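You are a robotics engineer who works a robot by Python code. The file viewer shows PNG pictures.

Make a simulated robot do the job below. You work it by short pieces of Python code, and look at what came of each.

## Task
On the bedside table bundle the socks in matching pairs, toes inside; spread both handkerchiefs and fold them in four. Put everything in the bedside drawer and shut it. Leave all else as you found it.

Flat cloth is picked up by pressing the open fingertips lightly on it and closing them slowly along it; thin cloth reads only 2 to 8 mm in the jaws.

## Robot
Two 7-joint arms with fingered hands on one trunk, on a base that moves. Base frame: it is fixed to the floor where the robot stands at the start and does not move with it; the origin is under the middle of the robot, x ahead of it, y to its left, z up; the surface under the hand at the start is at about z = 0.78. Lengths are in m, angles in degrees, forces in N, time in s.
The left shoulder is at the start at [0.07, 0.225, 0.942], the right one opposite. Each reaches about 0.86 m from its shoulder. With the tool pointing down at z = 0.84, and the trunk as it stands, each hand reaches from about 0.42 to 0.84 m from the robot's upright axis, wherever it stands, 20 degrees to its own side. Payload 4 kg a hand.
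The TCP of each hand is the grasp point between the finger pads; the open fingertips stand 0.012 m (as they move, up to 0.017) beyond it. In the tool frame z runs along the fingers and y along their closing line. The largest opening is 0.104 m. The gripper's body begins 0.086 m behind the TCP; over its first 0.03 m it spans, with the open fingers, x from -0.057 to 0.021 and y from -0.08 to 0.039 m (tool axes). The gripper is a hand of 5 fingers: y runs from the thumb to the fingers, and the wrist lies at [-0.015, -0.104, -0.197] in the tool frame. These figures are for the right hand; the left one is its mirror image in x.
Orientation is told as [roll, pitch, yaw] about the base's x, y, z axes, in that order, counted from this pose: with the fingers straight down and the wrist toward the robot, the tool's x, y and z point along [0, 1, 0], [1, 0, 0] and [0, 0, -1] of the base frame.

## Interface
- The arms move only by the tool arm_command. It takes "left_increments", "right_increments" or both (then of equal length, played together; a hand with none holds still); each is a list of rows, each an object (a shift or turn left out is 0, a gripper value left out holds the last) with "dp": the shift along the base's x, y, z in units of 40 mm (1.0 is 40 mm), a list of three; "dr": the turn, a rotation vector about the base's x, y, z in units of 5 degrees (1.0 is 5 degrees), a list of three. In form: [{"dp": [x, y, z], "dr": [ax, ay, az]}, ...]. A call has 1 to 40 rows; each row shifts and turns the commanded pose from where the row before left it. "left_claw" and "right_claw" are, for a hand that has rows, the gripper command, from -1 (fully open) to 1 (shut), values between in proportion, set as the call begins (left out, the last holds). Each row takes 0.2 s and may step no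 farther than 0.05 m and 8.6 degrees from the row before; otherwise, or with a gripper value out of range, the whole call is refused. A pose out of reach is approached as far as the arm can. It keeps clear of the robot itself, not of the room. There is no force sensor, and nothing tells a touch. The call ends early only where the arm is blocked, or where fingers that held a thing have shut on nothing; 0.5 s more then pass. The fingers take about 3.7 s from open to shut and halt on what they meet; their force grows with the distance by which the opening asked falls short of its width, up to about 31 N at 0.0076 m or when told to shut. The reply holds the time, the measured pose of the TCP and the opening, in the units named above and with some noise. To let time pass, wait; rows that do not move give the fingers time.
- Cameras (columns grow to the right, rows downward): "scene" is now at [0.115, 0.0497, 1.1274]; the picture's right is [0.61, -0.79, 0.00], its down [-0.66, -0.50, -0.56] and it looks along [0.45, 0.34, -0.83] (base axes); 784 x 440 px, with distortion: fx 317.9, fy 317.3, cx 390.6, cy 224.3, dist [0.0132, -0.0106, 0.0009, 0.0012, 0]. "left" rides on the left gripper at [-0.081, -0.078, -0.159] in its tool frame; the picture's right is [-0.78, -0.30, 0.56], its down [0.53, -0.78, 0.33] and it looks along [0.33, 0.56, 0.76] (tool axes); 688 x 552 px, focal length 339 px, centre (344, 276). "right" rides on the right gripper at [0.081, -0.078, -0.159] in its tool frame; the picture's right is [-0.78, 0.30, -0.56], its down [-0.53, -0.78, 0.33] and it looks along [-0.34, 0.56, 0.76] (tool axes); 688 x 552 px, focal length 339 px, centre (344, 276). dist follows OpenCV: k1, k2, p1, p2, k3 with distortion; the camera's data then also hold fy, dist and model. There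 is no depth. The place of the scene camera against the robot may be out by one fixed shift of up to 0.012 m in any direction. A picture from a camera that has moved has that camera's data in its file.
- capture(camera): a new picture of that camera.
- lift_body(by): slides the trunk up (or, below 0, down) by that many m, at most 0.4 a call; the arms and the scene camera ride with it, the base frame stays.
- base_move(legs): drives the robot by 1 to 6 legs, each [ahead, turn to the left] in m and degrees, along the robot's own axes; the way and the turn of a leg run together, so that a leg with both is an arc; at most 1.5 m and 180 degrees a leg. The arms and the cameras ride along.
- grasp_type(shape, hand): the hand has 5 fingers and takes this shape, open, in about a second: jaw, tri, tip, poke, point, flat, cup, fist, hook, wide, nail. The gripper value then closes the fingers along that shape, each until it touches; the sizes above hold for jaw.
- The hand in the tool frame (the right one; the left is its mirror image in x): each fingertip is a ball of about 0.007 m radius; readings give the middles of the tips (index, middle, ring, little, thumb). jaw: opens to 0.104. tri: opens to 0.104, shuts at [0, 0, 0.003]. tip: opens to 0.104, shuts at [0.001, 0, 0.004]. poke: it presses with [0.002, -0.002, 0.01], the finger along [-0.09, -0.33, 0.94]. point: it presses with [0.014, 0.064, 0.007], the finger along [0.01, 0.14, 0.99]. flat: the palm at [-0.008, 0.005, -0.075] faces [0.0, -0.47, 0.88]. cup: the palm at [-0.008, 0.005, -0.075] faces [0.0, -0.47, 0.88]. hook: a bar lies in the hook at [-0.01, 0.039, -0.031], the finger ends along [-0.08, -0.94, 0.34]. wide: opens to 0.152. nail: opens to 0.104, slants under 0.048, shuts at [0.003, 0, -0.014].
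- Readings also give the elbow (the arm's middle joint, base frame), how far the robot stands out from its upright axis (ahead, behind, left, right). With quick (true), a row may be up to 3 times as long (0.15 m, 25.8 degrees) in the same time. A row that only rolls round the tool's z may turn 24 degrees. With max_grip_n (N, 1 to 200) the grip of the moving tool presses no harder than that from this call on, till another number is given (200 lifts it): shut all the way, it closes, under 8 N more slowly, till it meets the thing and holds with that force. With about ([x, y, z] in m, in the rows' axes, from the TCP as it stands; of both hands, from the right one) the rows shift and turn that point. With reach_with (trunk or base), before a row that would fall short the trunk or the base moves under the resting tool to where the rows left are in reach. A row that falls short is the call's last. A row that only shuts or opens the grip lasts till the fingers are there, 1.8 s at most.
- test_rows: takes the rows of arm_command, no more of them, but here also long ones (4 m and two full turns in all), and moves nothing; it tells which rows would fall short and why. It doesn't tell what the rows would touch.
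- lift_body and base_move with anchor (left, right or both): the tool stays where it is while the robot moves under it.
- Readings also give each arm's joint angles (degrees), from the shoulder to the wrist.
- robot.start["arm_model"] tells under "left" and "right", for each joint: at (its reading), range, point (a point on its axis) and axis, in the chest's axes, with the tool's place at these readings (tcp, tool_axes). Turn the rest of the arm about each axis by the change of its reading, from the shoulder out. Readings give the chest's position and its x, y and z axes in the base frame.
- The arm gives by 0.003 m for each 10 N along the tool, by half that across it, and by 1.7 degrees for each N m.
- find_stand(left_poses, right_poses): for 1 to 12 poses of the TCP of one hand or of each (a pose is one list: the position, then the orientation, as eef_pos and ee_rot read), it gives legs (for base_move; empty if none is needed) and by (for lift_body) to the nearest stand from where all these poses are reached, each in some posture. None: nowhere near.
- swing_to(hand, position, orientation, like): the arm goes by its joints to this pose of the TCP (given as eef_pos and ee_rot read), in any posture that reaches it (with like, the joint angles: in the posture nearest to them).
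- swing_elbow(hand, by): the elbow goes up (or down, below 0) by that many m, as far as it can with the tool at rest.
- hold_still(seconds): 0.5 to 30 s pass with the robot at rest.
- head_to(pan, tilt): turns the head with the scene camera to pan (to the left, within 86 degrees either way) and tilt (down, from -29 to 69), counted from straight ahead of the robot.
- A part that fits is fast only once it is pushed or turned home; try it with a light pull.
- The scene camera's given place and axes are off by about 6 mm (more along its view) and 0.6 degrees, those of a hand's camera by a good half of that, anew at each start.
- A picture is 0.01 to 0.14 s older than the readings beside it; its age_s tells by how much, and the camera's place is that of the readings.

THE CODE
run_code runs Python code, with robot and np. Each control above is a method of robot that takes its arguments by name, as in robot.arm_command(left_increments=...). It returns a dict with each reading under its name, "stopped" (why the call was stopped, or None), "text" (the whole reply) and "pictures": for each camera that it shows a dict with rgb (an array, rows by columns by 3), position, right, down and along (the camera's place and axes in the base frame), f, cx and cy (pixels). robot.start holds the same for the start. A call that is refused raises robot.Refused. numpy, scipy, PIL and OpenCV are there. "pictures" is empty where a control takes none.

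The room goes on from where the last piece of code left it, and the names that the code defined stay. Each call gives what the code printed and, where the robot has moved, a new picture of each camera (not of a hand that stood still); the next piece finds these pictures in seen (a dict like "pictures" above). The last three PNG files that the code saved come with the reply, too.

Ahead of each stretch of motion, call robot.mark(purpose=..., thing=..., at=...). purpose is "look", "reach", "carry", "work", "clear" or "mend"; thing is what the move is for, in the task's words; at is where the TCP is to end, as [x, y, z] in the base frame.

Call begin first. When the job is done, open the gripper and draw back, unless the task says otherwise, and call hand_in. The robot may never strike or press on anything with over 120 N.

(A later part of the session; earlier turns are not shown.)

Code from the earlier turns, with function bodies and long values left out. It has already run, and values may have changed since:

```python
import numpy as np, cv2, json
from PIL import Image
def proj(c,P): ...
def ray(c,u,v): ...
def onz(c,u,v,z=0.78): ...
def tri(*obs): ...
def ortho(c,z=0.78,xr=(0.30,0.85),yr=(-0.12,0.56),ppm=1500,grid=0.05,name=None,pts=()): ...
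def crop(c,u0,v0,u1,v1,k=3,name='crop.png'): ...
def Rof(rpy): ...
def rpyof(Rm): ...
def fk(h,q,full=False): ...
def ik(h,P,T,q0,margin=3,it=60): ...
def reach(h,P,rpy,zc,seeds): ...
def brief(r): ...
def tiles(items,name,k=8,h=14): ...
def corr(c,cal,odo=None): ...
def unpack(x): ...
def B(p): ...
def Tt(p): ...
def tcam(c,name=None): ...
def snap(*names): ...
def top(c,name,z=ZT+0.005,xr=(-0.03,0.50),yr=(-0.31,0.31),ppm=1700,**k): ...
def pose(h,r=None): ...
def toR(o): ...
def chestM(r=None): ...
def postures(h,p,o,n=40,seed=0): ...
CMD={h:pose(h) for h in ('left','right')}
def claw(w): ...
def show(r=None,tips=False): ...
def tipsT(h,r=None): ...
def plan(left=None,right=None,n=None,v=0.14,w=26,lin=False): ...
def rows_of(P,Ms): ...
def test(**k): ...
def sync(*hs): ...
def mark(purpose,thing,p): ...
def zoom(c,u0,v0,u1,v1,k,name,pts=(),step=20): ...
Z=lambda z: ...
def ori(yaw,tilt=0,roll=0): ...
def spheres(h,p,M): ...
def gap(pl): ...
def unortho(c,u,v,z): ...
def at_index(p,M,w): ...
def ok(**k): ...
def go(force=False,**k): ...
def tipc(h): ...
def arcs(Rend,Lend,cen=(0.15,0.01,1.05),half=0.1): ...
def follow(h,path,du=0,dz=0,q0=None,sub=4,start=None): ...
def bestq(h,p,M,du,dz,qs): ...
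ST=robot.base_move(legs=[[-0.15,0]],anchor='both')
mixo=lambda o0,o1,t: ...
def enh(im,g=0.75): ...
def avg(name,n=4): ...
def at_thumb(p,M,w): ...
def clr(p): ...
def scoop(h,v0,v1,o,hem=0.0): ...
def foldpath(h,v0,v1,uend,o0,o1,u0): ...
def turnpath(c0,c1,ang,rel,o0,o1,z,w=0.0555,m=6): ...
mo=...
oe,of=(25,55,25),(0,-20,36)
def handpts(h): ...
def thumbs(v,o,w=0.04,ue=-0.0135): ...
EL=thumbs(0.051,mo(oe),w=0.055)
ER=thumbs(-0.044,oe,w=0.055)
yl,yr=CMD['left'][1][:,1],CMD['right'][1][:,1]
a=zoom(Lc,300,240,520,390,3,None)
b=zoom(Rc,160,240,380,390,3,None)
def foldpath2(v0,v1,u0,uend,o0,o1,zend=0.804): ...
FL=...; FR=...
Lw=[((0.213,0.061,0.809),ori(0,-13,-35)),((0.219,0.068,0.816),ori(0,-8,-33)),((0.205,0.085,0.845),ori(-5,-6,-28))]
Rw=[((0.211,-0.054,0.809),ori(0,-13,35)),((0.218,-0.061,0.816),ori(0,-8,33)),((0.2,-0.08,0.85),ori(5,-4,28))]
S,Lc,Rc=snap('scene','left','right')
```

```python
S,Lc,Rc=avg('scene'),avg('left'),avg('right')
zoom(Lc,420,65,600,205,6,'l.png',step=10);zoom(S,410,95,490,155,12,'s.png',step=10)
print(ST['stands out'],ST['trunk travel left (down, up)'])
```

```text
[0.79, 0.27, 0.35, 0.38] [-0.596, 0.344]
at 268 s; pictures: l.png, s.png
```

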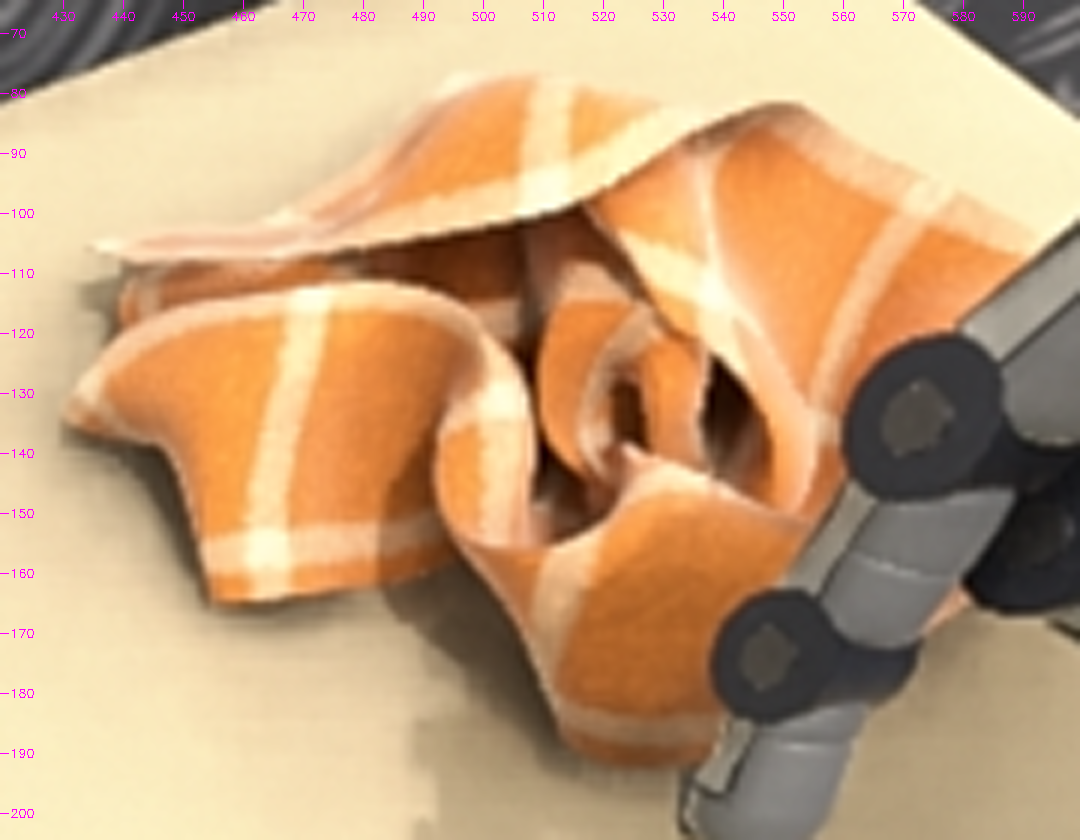

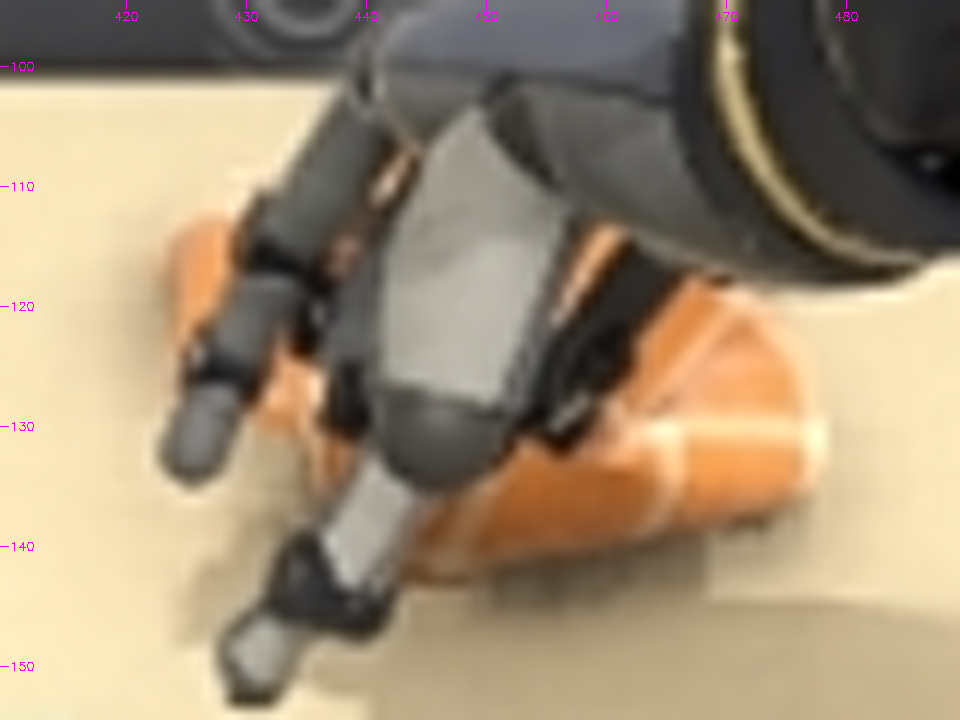

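```python
for uv in [(455,165),(493,158),(447,139),(464,156),(470,113)]: print(uv,onz(Lc,*uv,0.785).round(3))
print('left edge',[onz(S,*uv,0.78).round(3) for uv in [(254.5,231),(296,101.5)]])
Mg=ori(0,0,-20);zg=0.7935
G=[((0.17,0.034,zg+0.02),Mg),((0.17,0.034,zg),Mg),((0.222,0.12,zg),Mg),((0.234,0.2,zg),ori(0,0,-15)),((0.235,0.268,zg),ori(0,0,-10))]
print(ok(left=G,n=[4,3,6,5,5]))
for o in [(5,30,10),(5,38,10),(10,45,10)]:
    print(o,ok(right=[((0.3,-0.09,0.87),ori(*o)),((0.357,-0.1,0.797),ori(*o))],n=[6,6])[1][:250], bestq('right',(0.357,-0.1,0.797),ori(*o),0,-0.08,[ST['right_joint angles']]),bestq('right',(0.357,-0.1,0.797),ori(*o),0,-0.14,[ST['right_joint angles']]))
```

```text
(455, 165) [ 0.336 -0.08   0.785]
(493, 158) [ 0.327 -0.115  0.785]
(447, 139) [ 0.37  -0.092  0.785]
(464, 156) [ 0.342 -0.094  0.785]
(470, 113) [ 0.392 -0.132  0.785]
left edge [array([-0.003,  0.276,  0.78 ]), array([0.465, 0.278, 0.78 ])]
(True, 'every row is in reach', np.float64(0.059))
(5, 30, 10) right hand would fall short: row 10, 11, 12 (row 10: the arm is stretched; short by 0.013 m and 0.0 degrees; the last pose is in reach with the trunk moved by -0.1 m; with reach_with the robot looks for a place from which the rows are in reach) None (12, [85, 5, -88, 22, -103, 19, -160])
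(5, 38, 10) right hand would fall short: row 5, 6, 7, 10, 11, 12 (row 5: joint 5 at its end (1 is at the shoulder); short by 0.004 m and 1.0 degrees; the last pose is in reach with the trunk moved by -0.05 m; with reach_with the robot looks for a place from whic (20, [72, 4, -62, 23, -140, 9, -152]) (20, [75, 8, -59, 33, -144, 18, -150])
(10, 45, 10) right hand would fall short: row 10, 11, 12 (row 10: the arm is stretched; short by 0.008 m and 0.0 degrees; the last pose is in reach with the trunk moved by -0.1 m; with reach_with the robot looks for a place from which the rows are in reach) (12, [75, 6, -86, 20, -127, -7, -145]) (20, [75, 11, -68, 33, -135, 5, -152])
at 268 s; pictures: scene
```

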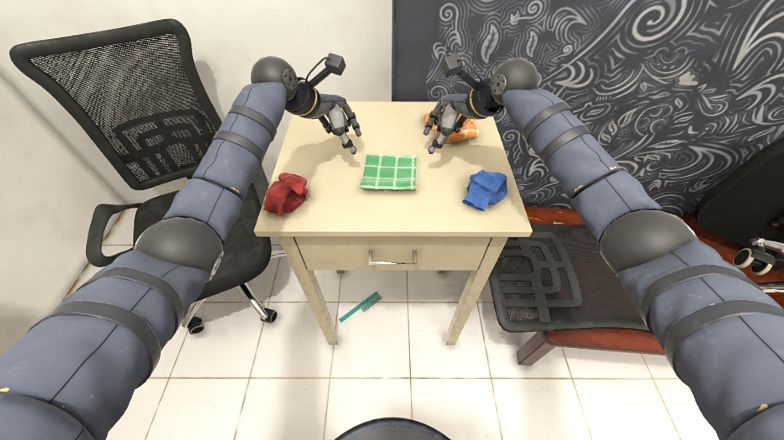

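```python
zg=0.7943
mark('carry','green handkerchief: slide it aside',(0.235,0.268,zg))
go(left=[((0.171,0.036,zg+0.02),Mg),((0.17,0.034,zg),Mg)],n=[4,4],tips=True)
```

```text
t=269.5 stopped=None chest z=1.1014
 left: p=[0.1695, 0.0332, 0.7939] rpy=[-20.0, 0.0, 0.1] err_mm=[-0.5, -0.8, -0.4] 0.1deg w=0.0553 q=[49, 9, -36, 71, 28, -66, 39] el=[-0.2, 0.26, 0.9]
    tips [[0.0, 0.0346, 0.0035], [0.0084, -0.004, -0.0467], [0.0258, -0.0066, -0.0548], [0.037, -0.008, -0.0617], [0.0005, -0.0359, 0.0032]] low z [0.7836, 0.8279, 0.8296, 0.8322, 0.7837]
 right: p=[0.1999, -0.0799, 0.8507] rpy=[28.1, 3.9, 4.9] err_mm=[-0.1, 0.1, 0.7] 0.2deg w=0.0556 q=[62, 16, -43, 58, -123, 63, -151] el=[-0.17, -0.31, 0.96]
    tips [[-0.0003, 0.0352, 0.0043], [-0.0073, -0.0026, -0.0469], [-0.0249, -0.0061, -0.0546], [-0.0369, -0.0075, -0.0618], [0.0003, -0.0348, 0.0026]] low z [0.8374, 0.8817, 0.8805, 0.8813, 0.8439]
at 270 s; pictures: scene, left
```

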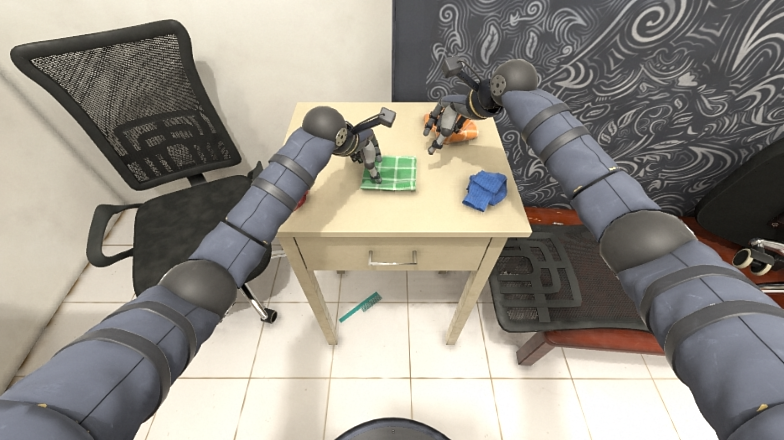

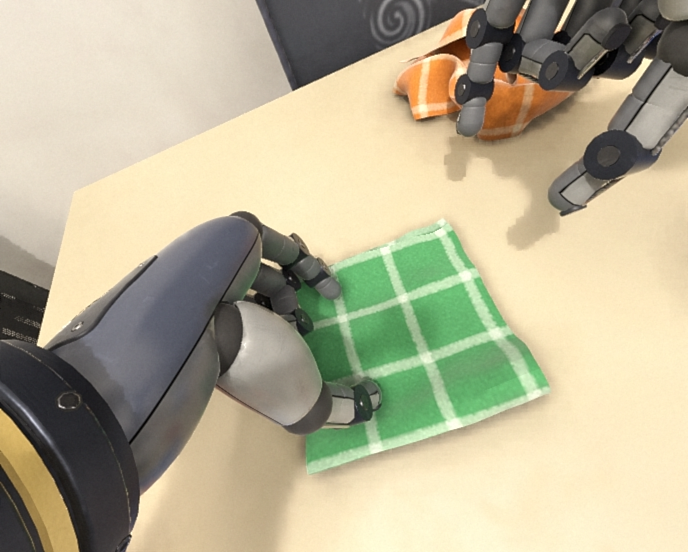

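```python
zg=0.7918
go(left=[((0.17,0.034,zg),Mg)],n=[2],tips=True)
```

```text
t=270.4 stopped=None chest z=1.1014
 left: p=[0.1698, 0.0333, 0.7933] rpy=[-20.0, -0.1, 0.1] err_mm=[-0.2, -0.7, 1.5] 0.1deg w=0.0556 q=[49, 9, -36, 71, 28, -66, 39] el=[-0.2, 0.26, 0.9]
    tips [[0.0, 0.0346, 0.0035], [0.0084, -0.004, -0.0467], [0.0258, -0.0066, -0.0548], [0.037, -0.008, -0.0617], [0.0005, -0.0359, 0.0032]] low z [0.7831, 0.8273, 0.829, 0.8316, 0.7831]
 right: p=[0.1997, -0.08, 0.8509] rpy=[28.1, 3.9, 4.9] err_mm=[-0.3, -0.0, 0.9] 0.2deg w=0.0556 q=[62, 16, -43, 58, -123, 63, -151] el=[-0.17, -0.31, 0.96]
    tips [[-0.0003, 0.0352, 0.0043], [-0.0073, -0.0026, -0.0469], [-0.0249, -0.0061, -0.0546], [-0.0369, -0.0075, -0.0618], [0.0003, -0.0348, 0.0026]] low z [0.8376, 0.8819, 0.8807, 0.8815, 0.8441]
at 270 s; pictures: scene
```

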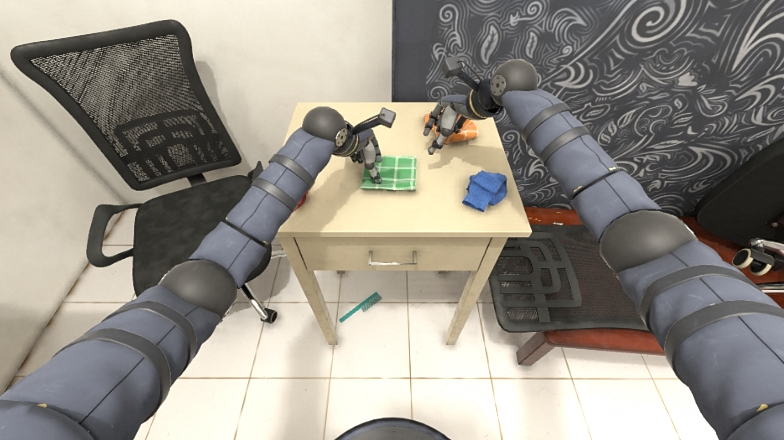

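```python
zg=0.7921
go(left=[((0.222,0.115,zg),Mg)],n=[7],tips=True)
S,Lc=snap('scene','left');top(S,'t.png',xr=(0.0,0.48),yr=(-0.29,0.32),ppm=1900)
```

```text
t=272.2 stopped=None chest z=1.1014
 left: p=[0.2213, 0.114, 0.7937] rpy=[-20.0, -0.1, 0.1] err_mm=[-0.7, -1.0, 1.6] 0.1deg w=0.0549 q=[55, 12, -32, 56, 38, -60, 24] el=[-0.18, 0.28, 0.93]
    tips [[0.0, 0.0346, 0.0035], [0.0084, -0.004, -0.0467], [0.0258, -0.0066, -0.0548], [0.037, -0.008, -0.0617], [-0.0002, -0.0342, 0.0033]] low z [0.7835, 0.8277, 0.8294, 0.832, 0.7836]
 right: p=[0.1996, -0.0801, 0.8509] rpy=[28.1, 3.9, 4.9] err_mm=[-0.4, -0.1, 0.9] 0.2deg w=0.0556 q=[62, 16, -43, 58, -123, 63, -151] el=[-0.17, -0.31, 0.96]
    tips [[-0.0003, 0.0352, 0.0043], [-0.0073, -0.0026, -0.0469], [-0.0249, -0.0061, -0.0546], [-0.0369, -0.0075, -0.0618], [0.0003, -0.0348, 0.0026]] low z [0.8376, 0.8819, 0.8807, 0.8815, 0.8441]
at 272 s; pictures: scene, left, t.png
```

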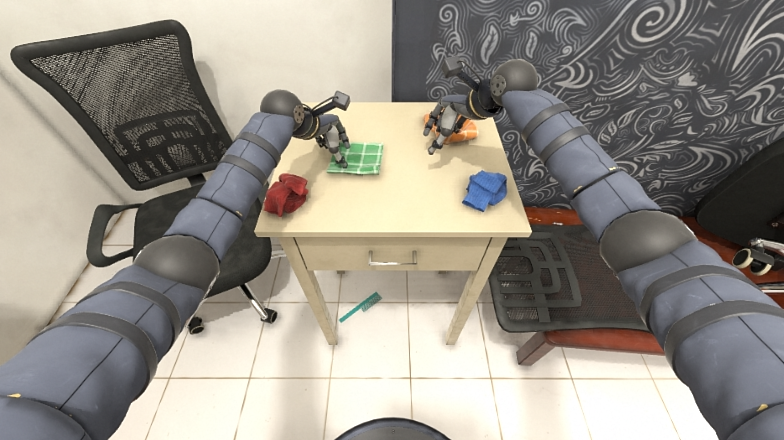

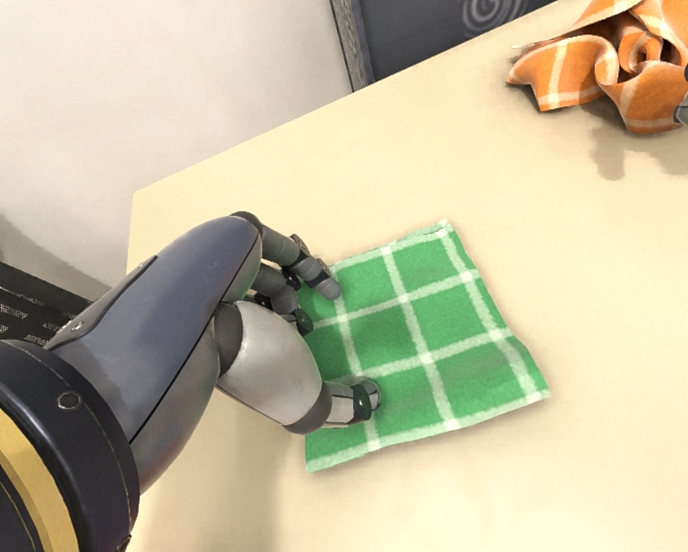

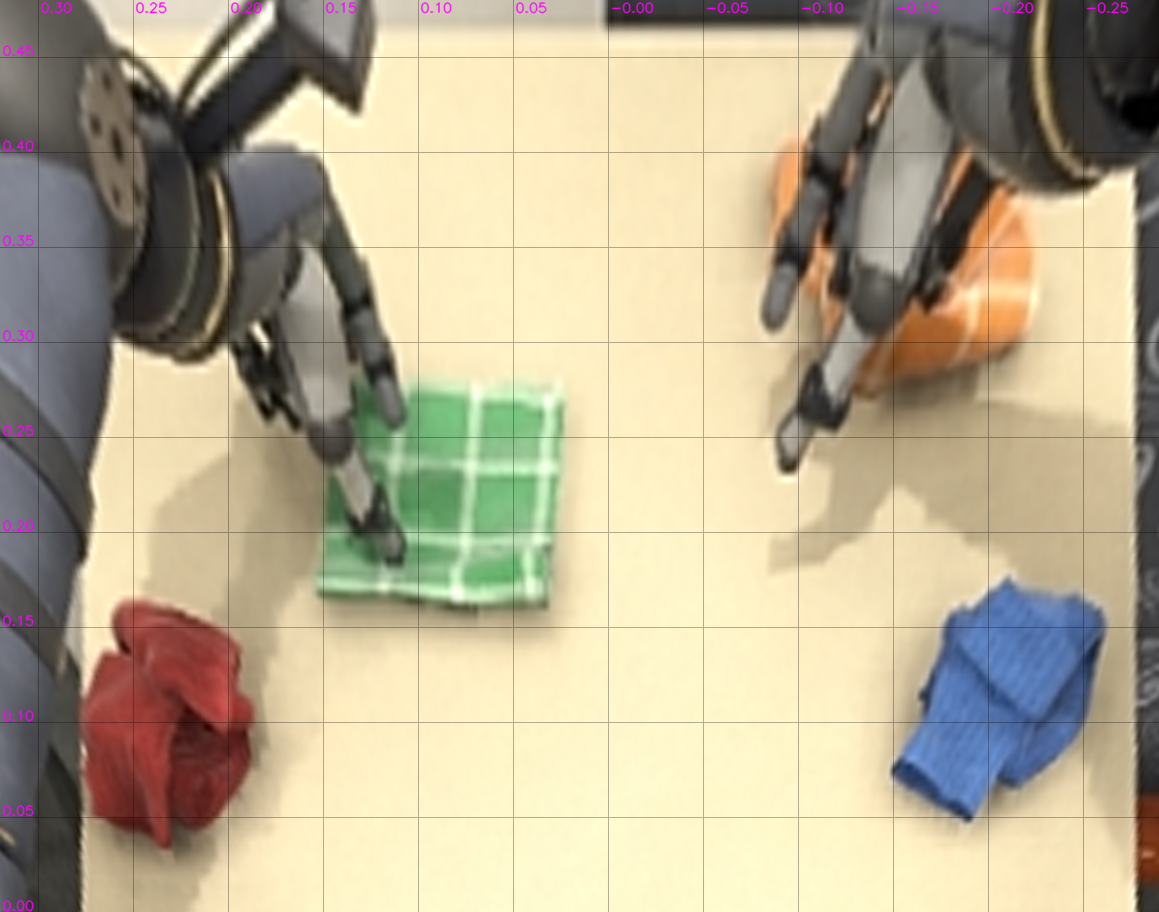

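```python
go(left=[((0.224,0.269,zg),ori(3,0,-15))],n=[10],tips=True,quiet=True)
mark('clear','green handkerchief',(0.16,0.22,0.89))
go(left=[((0.224,0.269,zg+0.02),None),((0.15,0.23,0.90),ori(-15,10,-18))],n=[2,5])
S,Lc=snap('scene','left');top(S,'t.png',xr=(0.0,0.48),yr=(-0.29,0.32),ppm=1900)
```

```text
t=275.7 stopped=stopped in row 3 (left hand): the held thing left the tool; the commanded pose is now the measured one chest z=1.1005
 left: p=[0.2168, 0.2652, 0.8253] rpy=[-15.0, -1.0, 1.4] err_mm=[66.8, 35.2, -74.7] 19.2deg w=0.0518 q=[56, 26, -28, 59, 45, -65, 14] el=[-0.19, 0.36, 0.94]
 right: p=[0.1995, -0.0796, 0.8507] rpy=[28.1, 3.9, 4.9] err_mm=[-0.5, 0.4, 0.7] 0.2deg w=0.0556 q=[62, 16, -43, 58, -123, 63, -151] el=[-0.17, -0.31, 0.96]
clock: 275.7
left_eef_pos: [0.624, 0.4892, 0.8253]
left_ee_rot: [-15.0, -1.0, -2.2]
left_width: 0.0518
left_shape: tip
left_fingertips: [[0.0005, 0.0353, 0.0041], [0.0084, -0.004, -0.0467], [0.0258, -0.0066, -0.0548], [0.036, -0.0084, -0.0632], [-0.0003, -0.0351, 0.0033]]
left_joint angles: [55.6, 26.1, -28.1, 58.7, 45.4, -65.0, 13.9]
left_elbow: [0.219, 0.608, 0.945]
right_eef_pos: [0.5853, 0.1461, 0.8507]
right_ee_rot: [28.1, 3.9, 1.3]
right_width: 0.0556
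right_shape: tip
right_fingertips: [[-0.0003, 0.0352, 0.0043], [-0.0073, -0.0026, -0.0469], [-0.0249, -0.0061, -0.0546], [-0.0369, -0.0075, -0.0618], [0.0003, -0.0348, 0.0026]]
right_joint angles: [62.2, 16.4, -43.2, 58.5, -123.1, 63.2, -150.9]
right_elbow: [0.206, -0.059, 0.964]
left joints allow a turn about the tool's z of: [40.0, -80.0]
trunk travel left (down, up): [-0.596, 0.344]
robot x, y, heading: [-0.1337, 0.2714, -3.8]
stands out: [0.79, 0.27, 0.44, 0.38]
chest position: [-0.1326, 0.27, 1.1005]
chest axes: [[0.9976, -0.0685, 0.0001], [0.0685, 0.9976, -0.0002], [-0.0001, 0.0002, 1.0]]
head pan, tilt: [0.0, 52.0]
stopped in row 3 (left hand): the held thing left the tool; the commanded pose is now the measured one
Traceback (most recent call last):
  File "code128", line 3, in <module>
    go(left=[((0.224,0.269,zg+0.02),None),((0.15,0.23,0.90),ori(-15,10,-18))],n=[2,5])
    ~~^^^^^^^^^^^^^^^^^^^^^^^^^^^^^^^^^^^^^^^^^^^^^^^^^^^^^^^^^^^^^^^^^^^^^^^^^^^^^^^^
  File "code82", line 11, in go
    return _go(**k)
  File "code13", line 48, in go
    if r['stopped']: print(r['text']); raise RuntimeError('stopped: '+str(r['stopped']))
                                       ^^^^^^^^^^^^^^^^^^^^^^^^^^^^^^^^^^^^^^^^^^^^^^^^^
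RuntimeError: stopped: stopped in row 3 (left hand): the held thing left the tool; the commanded pose is now the measured one
at 276 s; pictures: scene, left
```

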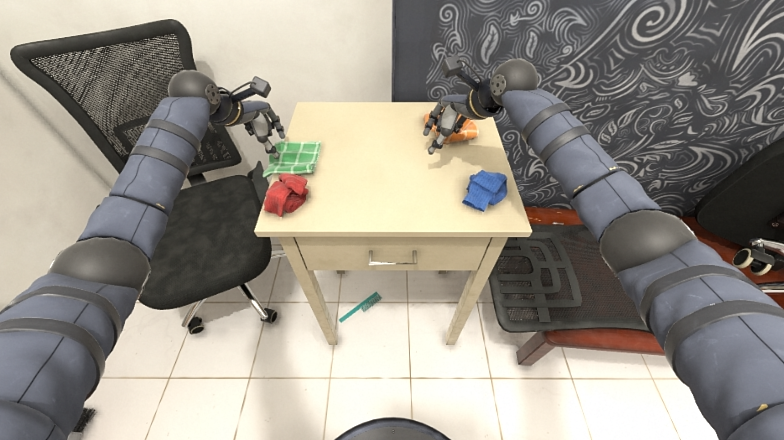

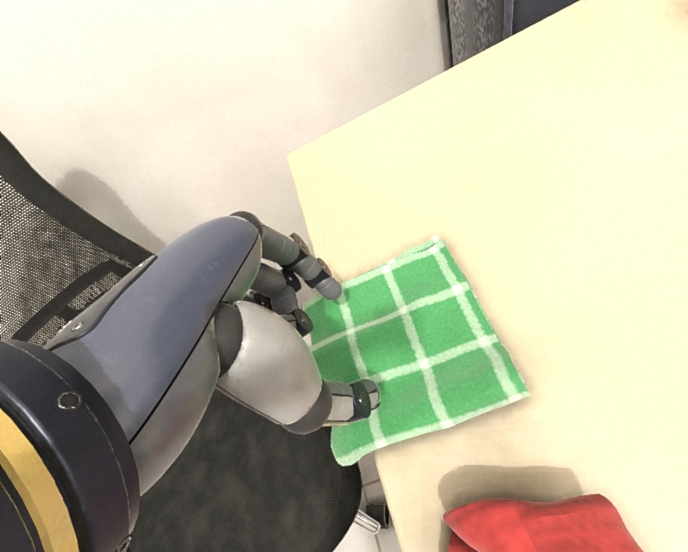

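```python
ST=robot.hold_still(seconds=0.5) if False else ST
sync('left')
Mo=ori(8,-6,12); po=at_index((0.351,-0.108,0.789),Mo,0.07)
print(po)
mark('reach','orange handkerchief: free corner',po)
go(left=[((0.19,0.255,0.86),ori(-3,3,-16)),((0.0,0.22,0.92),ori(-20,20,-20))],right=[((0.21,-0.09,0.86),ori(6,-5,22)),((po[0]-0.08,po[1]+0.005,0.862),Mo)],n=[2,8],rw=0.07)
ST=robot.base_move(legs=[[0.08,0]]); sync(); show()
print(Tt(np.r_[ST['robot x, y, heading'][:2],0]))
S,Rc=snap('scene','right')
zoom(Rc,250,150,560,420,3.5,'r.png',pts=[(0.351,-0.108,0.785),(0.336,-0.08,0.785)])
```

```text
[ 0.31015732 -0.11457988  0.79728135]
t=278.0 stopped=None chest z=1.1006
 left: p=[0.0003, 0.2192, 0.9202] rpy=[-20.0, -19.9, -20.0] err_mm=[0.3, -0.8, 0.2] 0.1deg w=0.0528 q=[18, 48, -5, 119, 68, -63, 14] el=[-0.36, 0.47, 0.9]
 right: p=[0.2293, -0.1095, 0.8622] rpy=[12.4, 6.0, 8.0] err_mm=[-0.9, 0.0, 0.2] 0.4deg w=0.0689 q=[74, 10, -50, 41, -126, 67, -163] el=[-0.14, -0.27, 1.02]
t=279.7 stopped=None chest z=1.1006
 left: p=[0.0777, 0.219, 0.9206] rpy=[-20.0, -19.9, -20.0] err_mm=[0.0, 0.0, 0.0] 0.0deg w=0.0528 q=[18, 48, -5, 119, 68, -63, 14] el=[-0.28, 0.47, 0.9]
 right: p=[0.3072, -0.1097, 0.8635] rpy=[11.9, 5.9, 7.9] err_mm=[0.0, 0.0, 0.0] 0.0deg w=0.0689 q=[74, 10, -50, 41, -126, 67, -162] el=[-0.06, -0.27, 1.02]
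[-0.44783908 -0.00369319  0.        ]
at 280 s; pictures: scene, right, left, r.png
```

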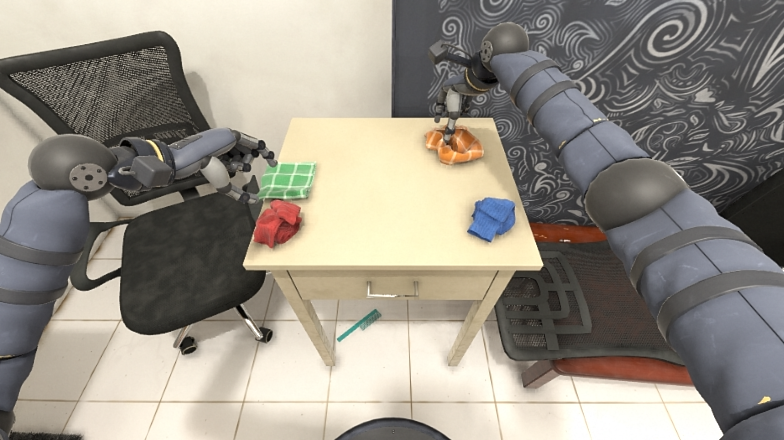

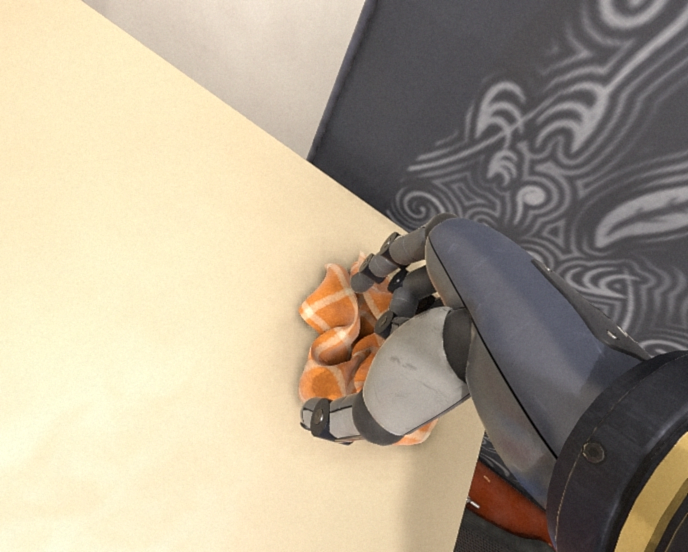

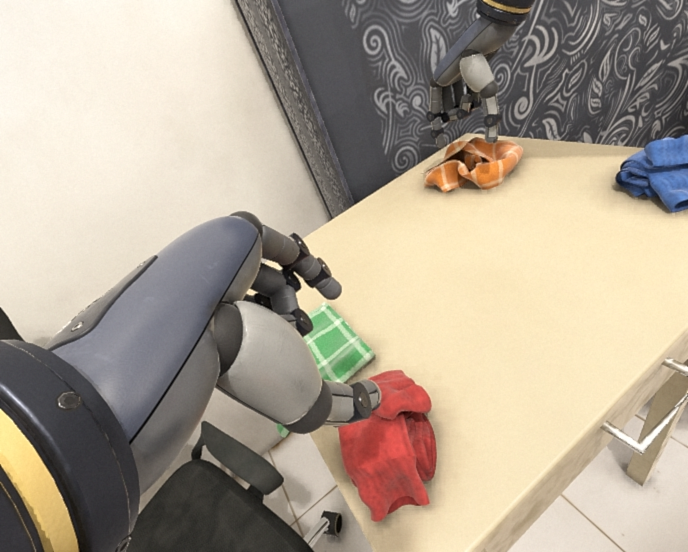

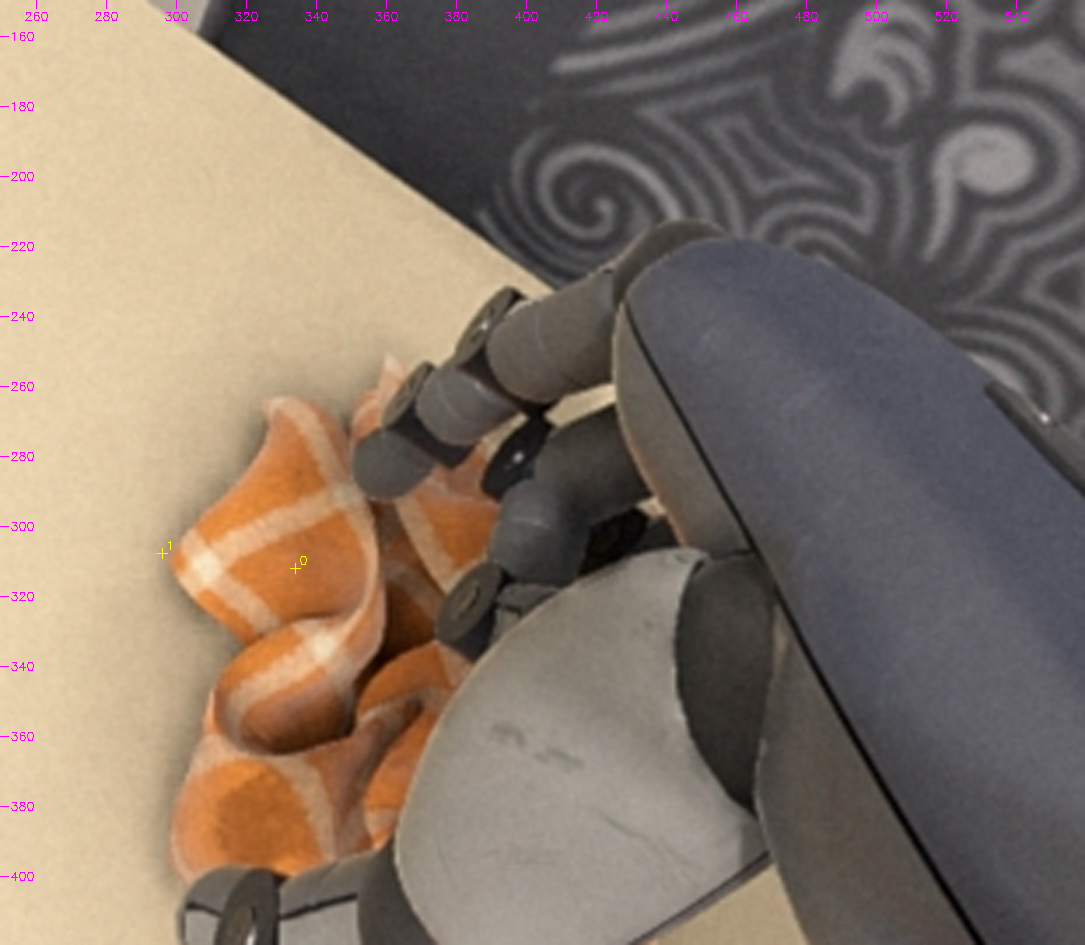

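```python
Mo=ori(-6,-6,12); zo=0.7868
po=at_index((0.35,-0.107,zo),Mo,0.069)
go(right=[(po+Z(0.028),Mo),(po,Mo)],n=[4,5],tips=True)
S,Rc=snap('scene','right')
zoom(Rc,250,150,560,420,3.5,'r.png')
```

```text
t=281.7 stopped=None chest z=1.1001
 left: p=[0.0781, 0.2191, 0.9203] rpy=[-20.0, -19.9, -20.0] err_mm=[0.4, 0.1, -0.3] 0.0deg w=0.0528 q=[18, 48, -5, 119, 68, -63, 14] el=[-0.28, 0.47, 0.9]
    tips [[0.0005, 0.0353, 0.0041], [0.0084, -0.004, -0.0467], [0.0258, -0.0066, -0.0548], [0.0365, -0.0077, -0.0624], [-0.0003, -0.0351, 0.0033]] low z [0.9215, 0.9505, 0.9512, 0.9541, 0.8985]
 right: p=[0.3109, -0.1032, 0.7976] rpy=[12.1, 5.6, -5.8] err_mm=[1.7, 0.3, 2.6] 0.4deg w=0.0686 q=[70, 10, -58, 42, -133, 60, -142] el=[-0.07, -0.27, 1.0]
    tips [[0.0002, 0.0418, 0.0037], [-0.0073, -0.0026, -0.0469], [-0.0249, -0.0061, -0.0546], [-0.0369, -0.0075, -0.0618], [0.0001, -0.0431, 0.0034]] low z [0.783, 0.835, 0.8391, 0.8438, 0.7915]
at 282 s; pictures: scene, right, r.png
```

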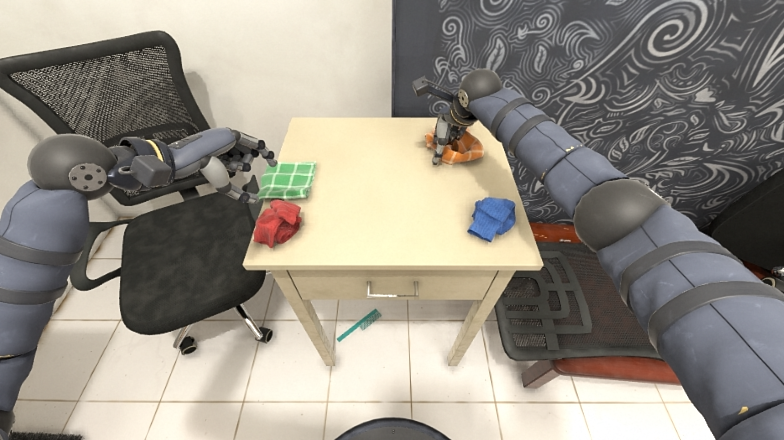

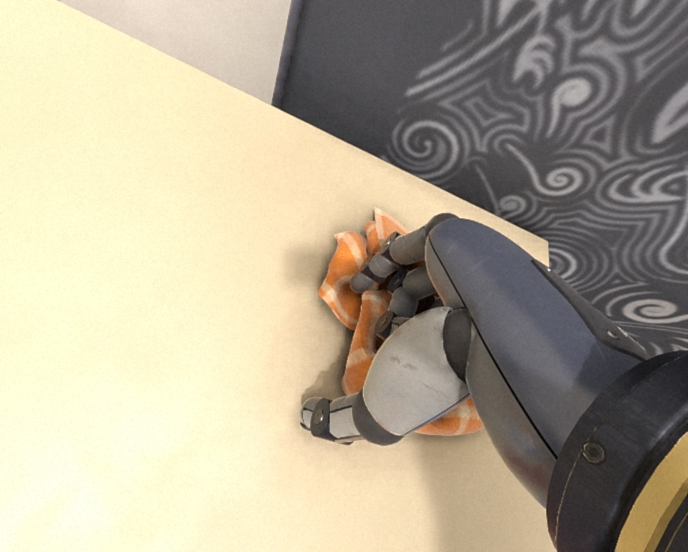

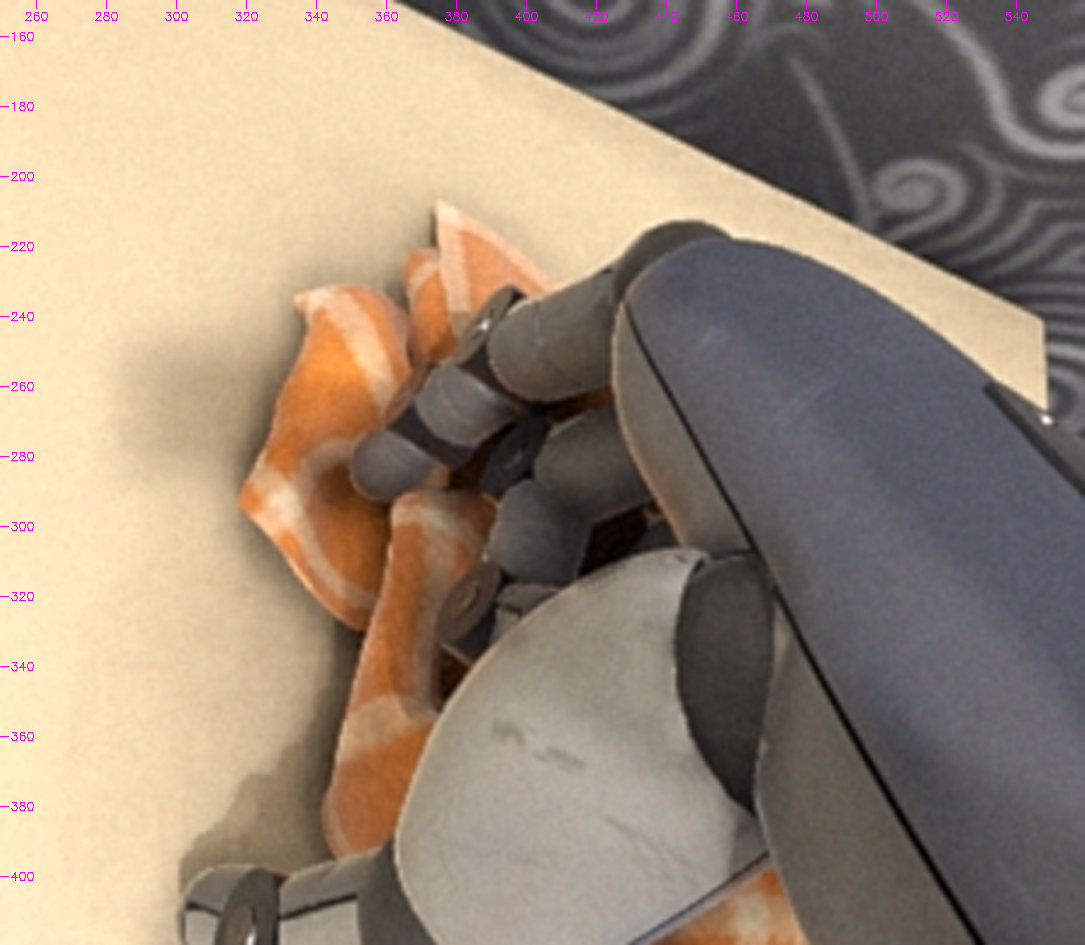

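```python
zo=0.7872
D=[(at_index((0.29,-0.04,zo),ori(0,-7,14),0.069),ori(0,-7,14)),(at_index((0.2,0.0,zo),ori(6,-8,16),0.069),ori(6,-8,16)),(at_index((0.06,0.02,zo),ori(10,-8,18),0.069),ori(10,-8,18))]
mark('work','orange handkerchief: draw its corner to the front edge',(-0.04,0.015,0.797))
go(right=D,n=[6,5,8],tips=True)
S,Lc,Rc=snap('scene','left','right');top(S,'t.png',xr=(-0.03,0.48),yr=(-0.29,0.32),ppm=1900)
```

```text
t=285.7 stopped=None chest z=1.1008
 left: p=[0.0786, 0.2191, 0.9199] rpy=[-20.0, -19.8, -20.0] err_mm=[0.9, 0.2, -0.7] 0.1deg w=0.0528 q=[18, 48, -5, 119, 68, -63, 14] el=[-0.28, 0.47, 0.9]
    tips [[0.0005, 0.0353, 0.0041], [0.0084, -0.004, -0.0467], [0.0258, -0.0066, -0.0548], [0.0365, -0.0077, -0.0624], [-0.0003, -0.0351, 0.0033]] low z [0.9211, 0.9501, 0.9508, 0.9537, 0.8982]
 right: p=[0.0231, 0.012, 0.7986] rpy=[18.0, 7.5, 9.9] err_mm=[2.8, 0.2, 1.9] 0.5deg w=0.0672 q=[49, 26, -63, 114, -142, 81, -111] el=[-0.14, -0.36, 0.91]
    tips [[-0.0004, 0.0412, 0.0035], [-0.0073, -0.0026, -0.0469], [-0.0249, -0.0061, -0.0546], [-0.0369, -0.0075, -0.0618], [0.0001, -0.0431, 0.0034]] low z [0.7828, 0.8339, 0.8363, 0.8395, 0.7941]
at 286 s; pictures: scene, right, t.png
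```

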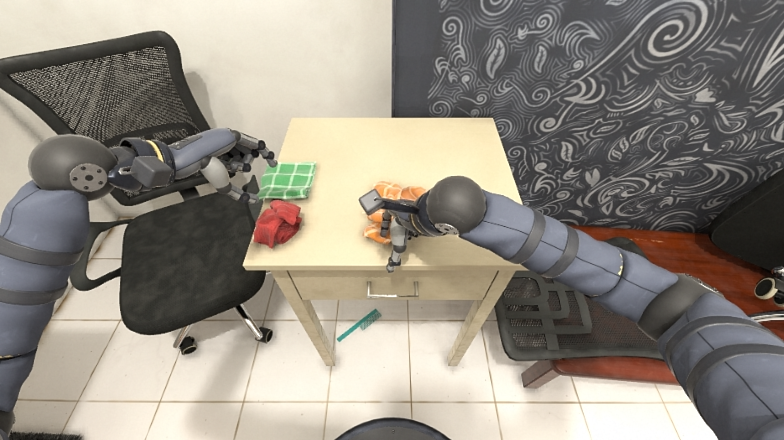

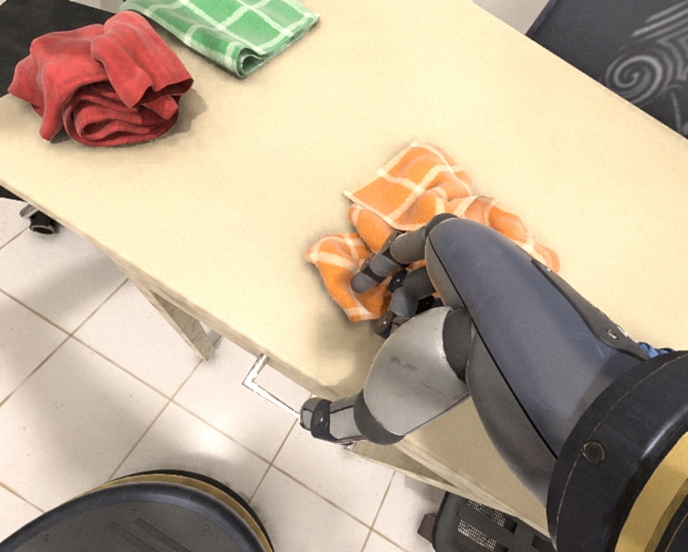

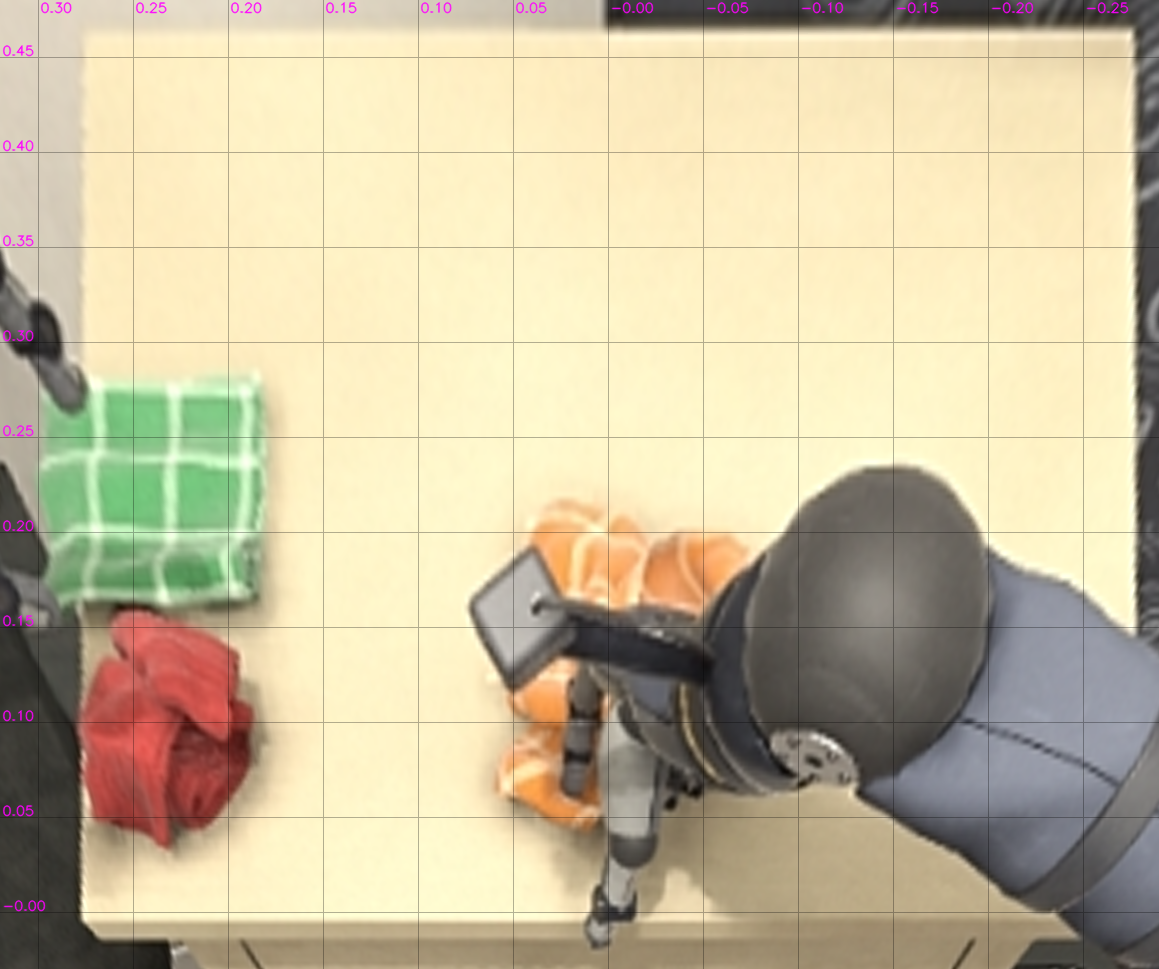

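```python
S,Lc,Rc=avg('scene'),avg('left'),avg('right')
ti=tipsT('right')[0];print(ti)
zoom(Rc,290,200,420,340,7,'r.png',pts=[ti],step=10);zoom(S,350,195,420,260,13,'s.png',pts=[ti],step=10);zoom(Lc,430,150,688,400,4,'l.png',pts=[ti])
```

```text
[0.06277882 0.01957693 0.78979955]
at 286 s; pictures: r.png, s.png, l.png
```

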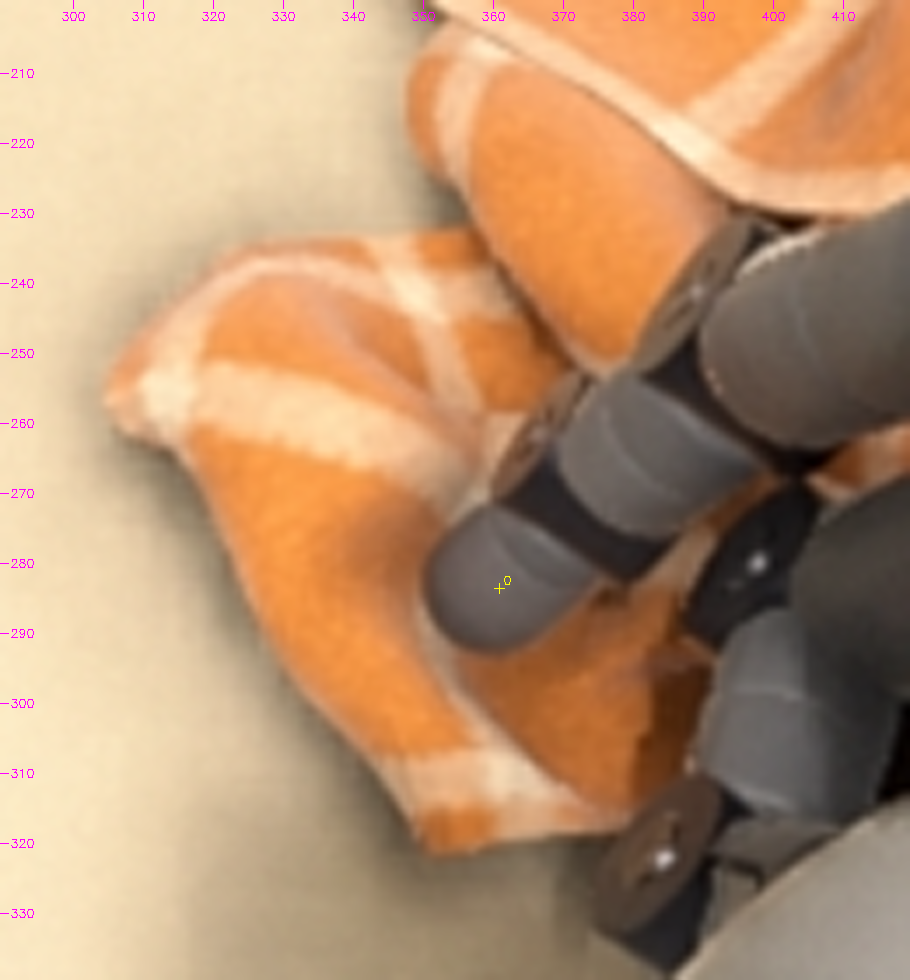

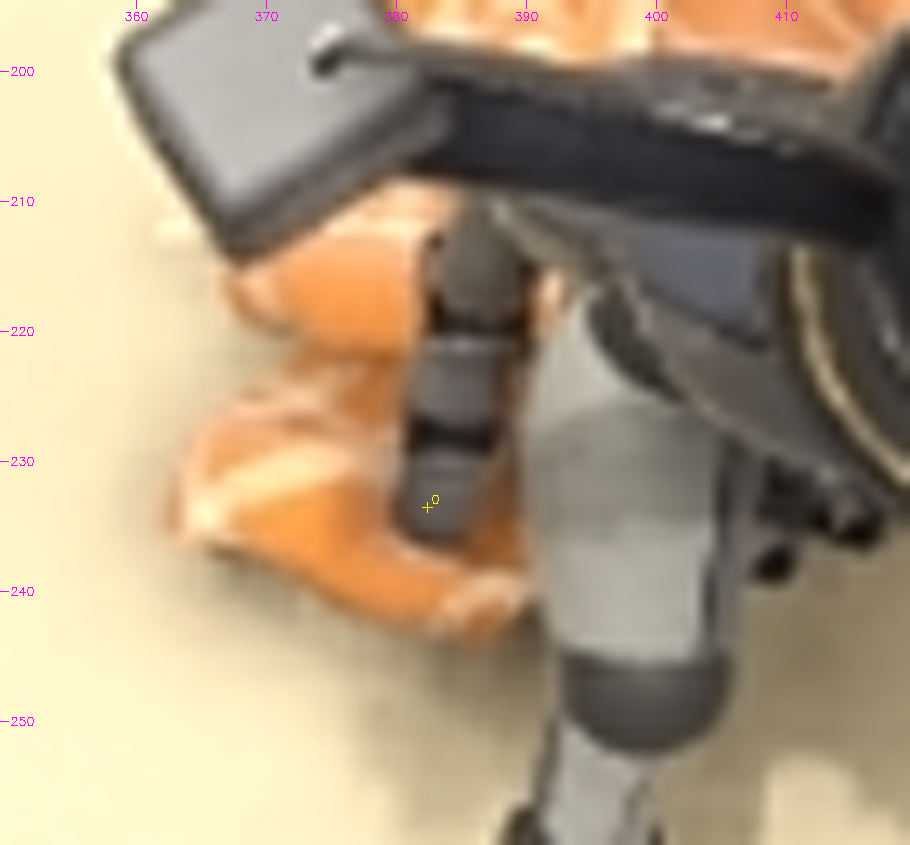

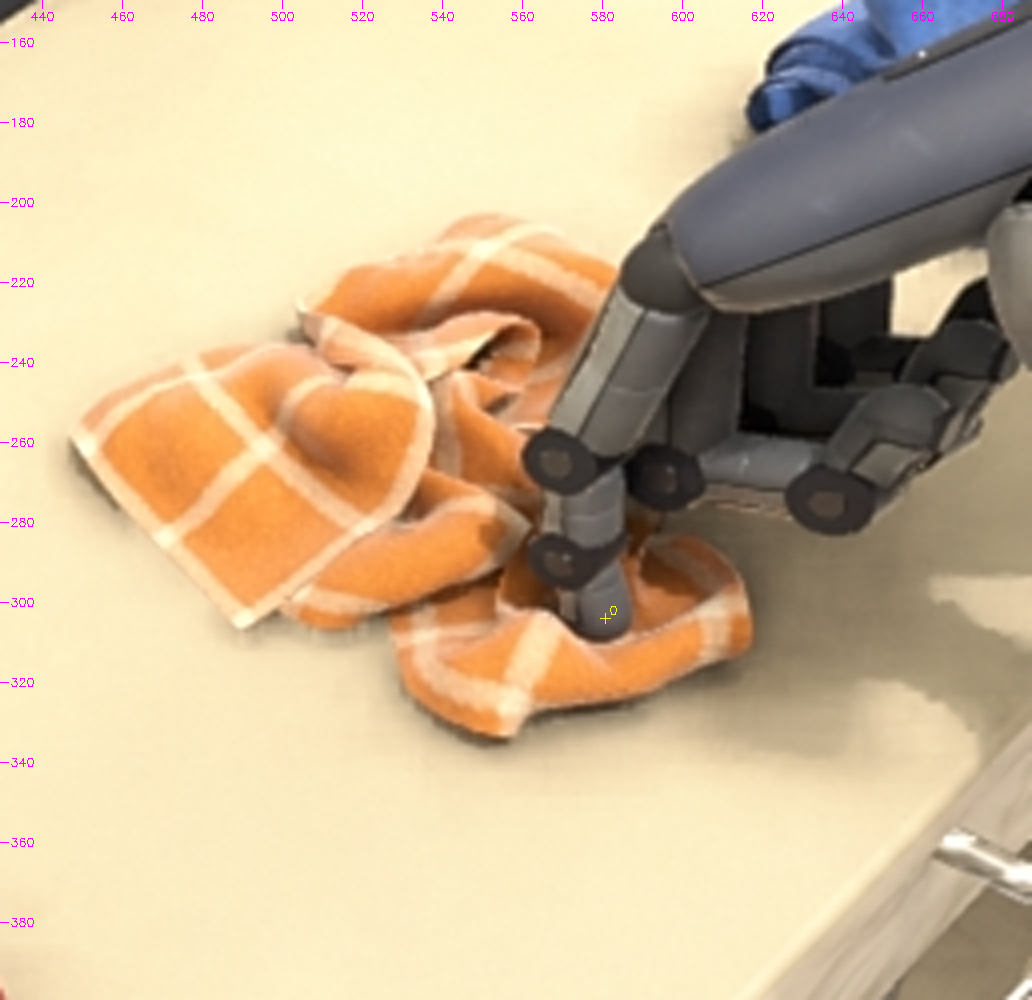

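```python
zoom(Rc,330,125,500,260,6,'r.png',step=10);zoom(Lc,435,215,575,325,7,'l.png',step=10)
```

```text
at 286 s; pictures: r.png, l.png
```

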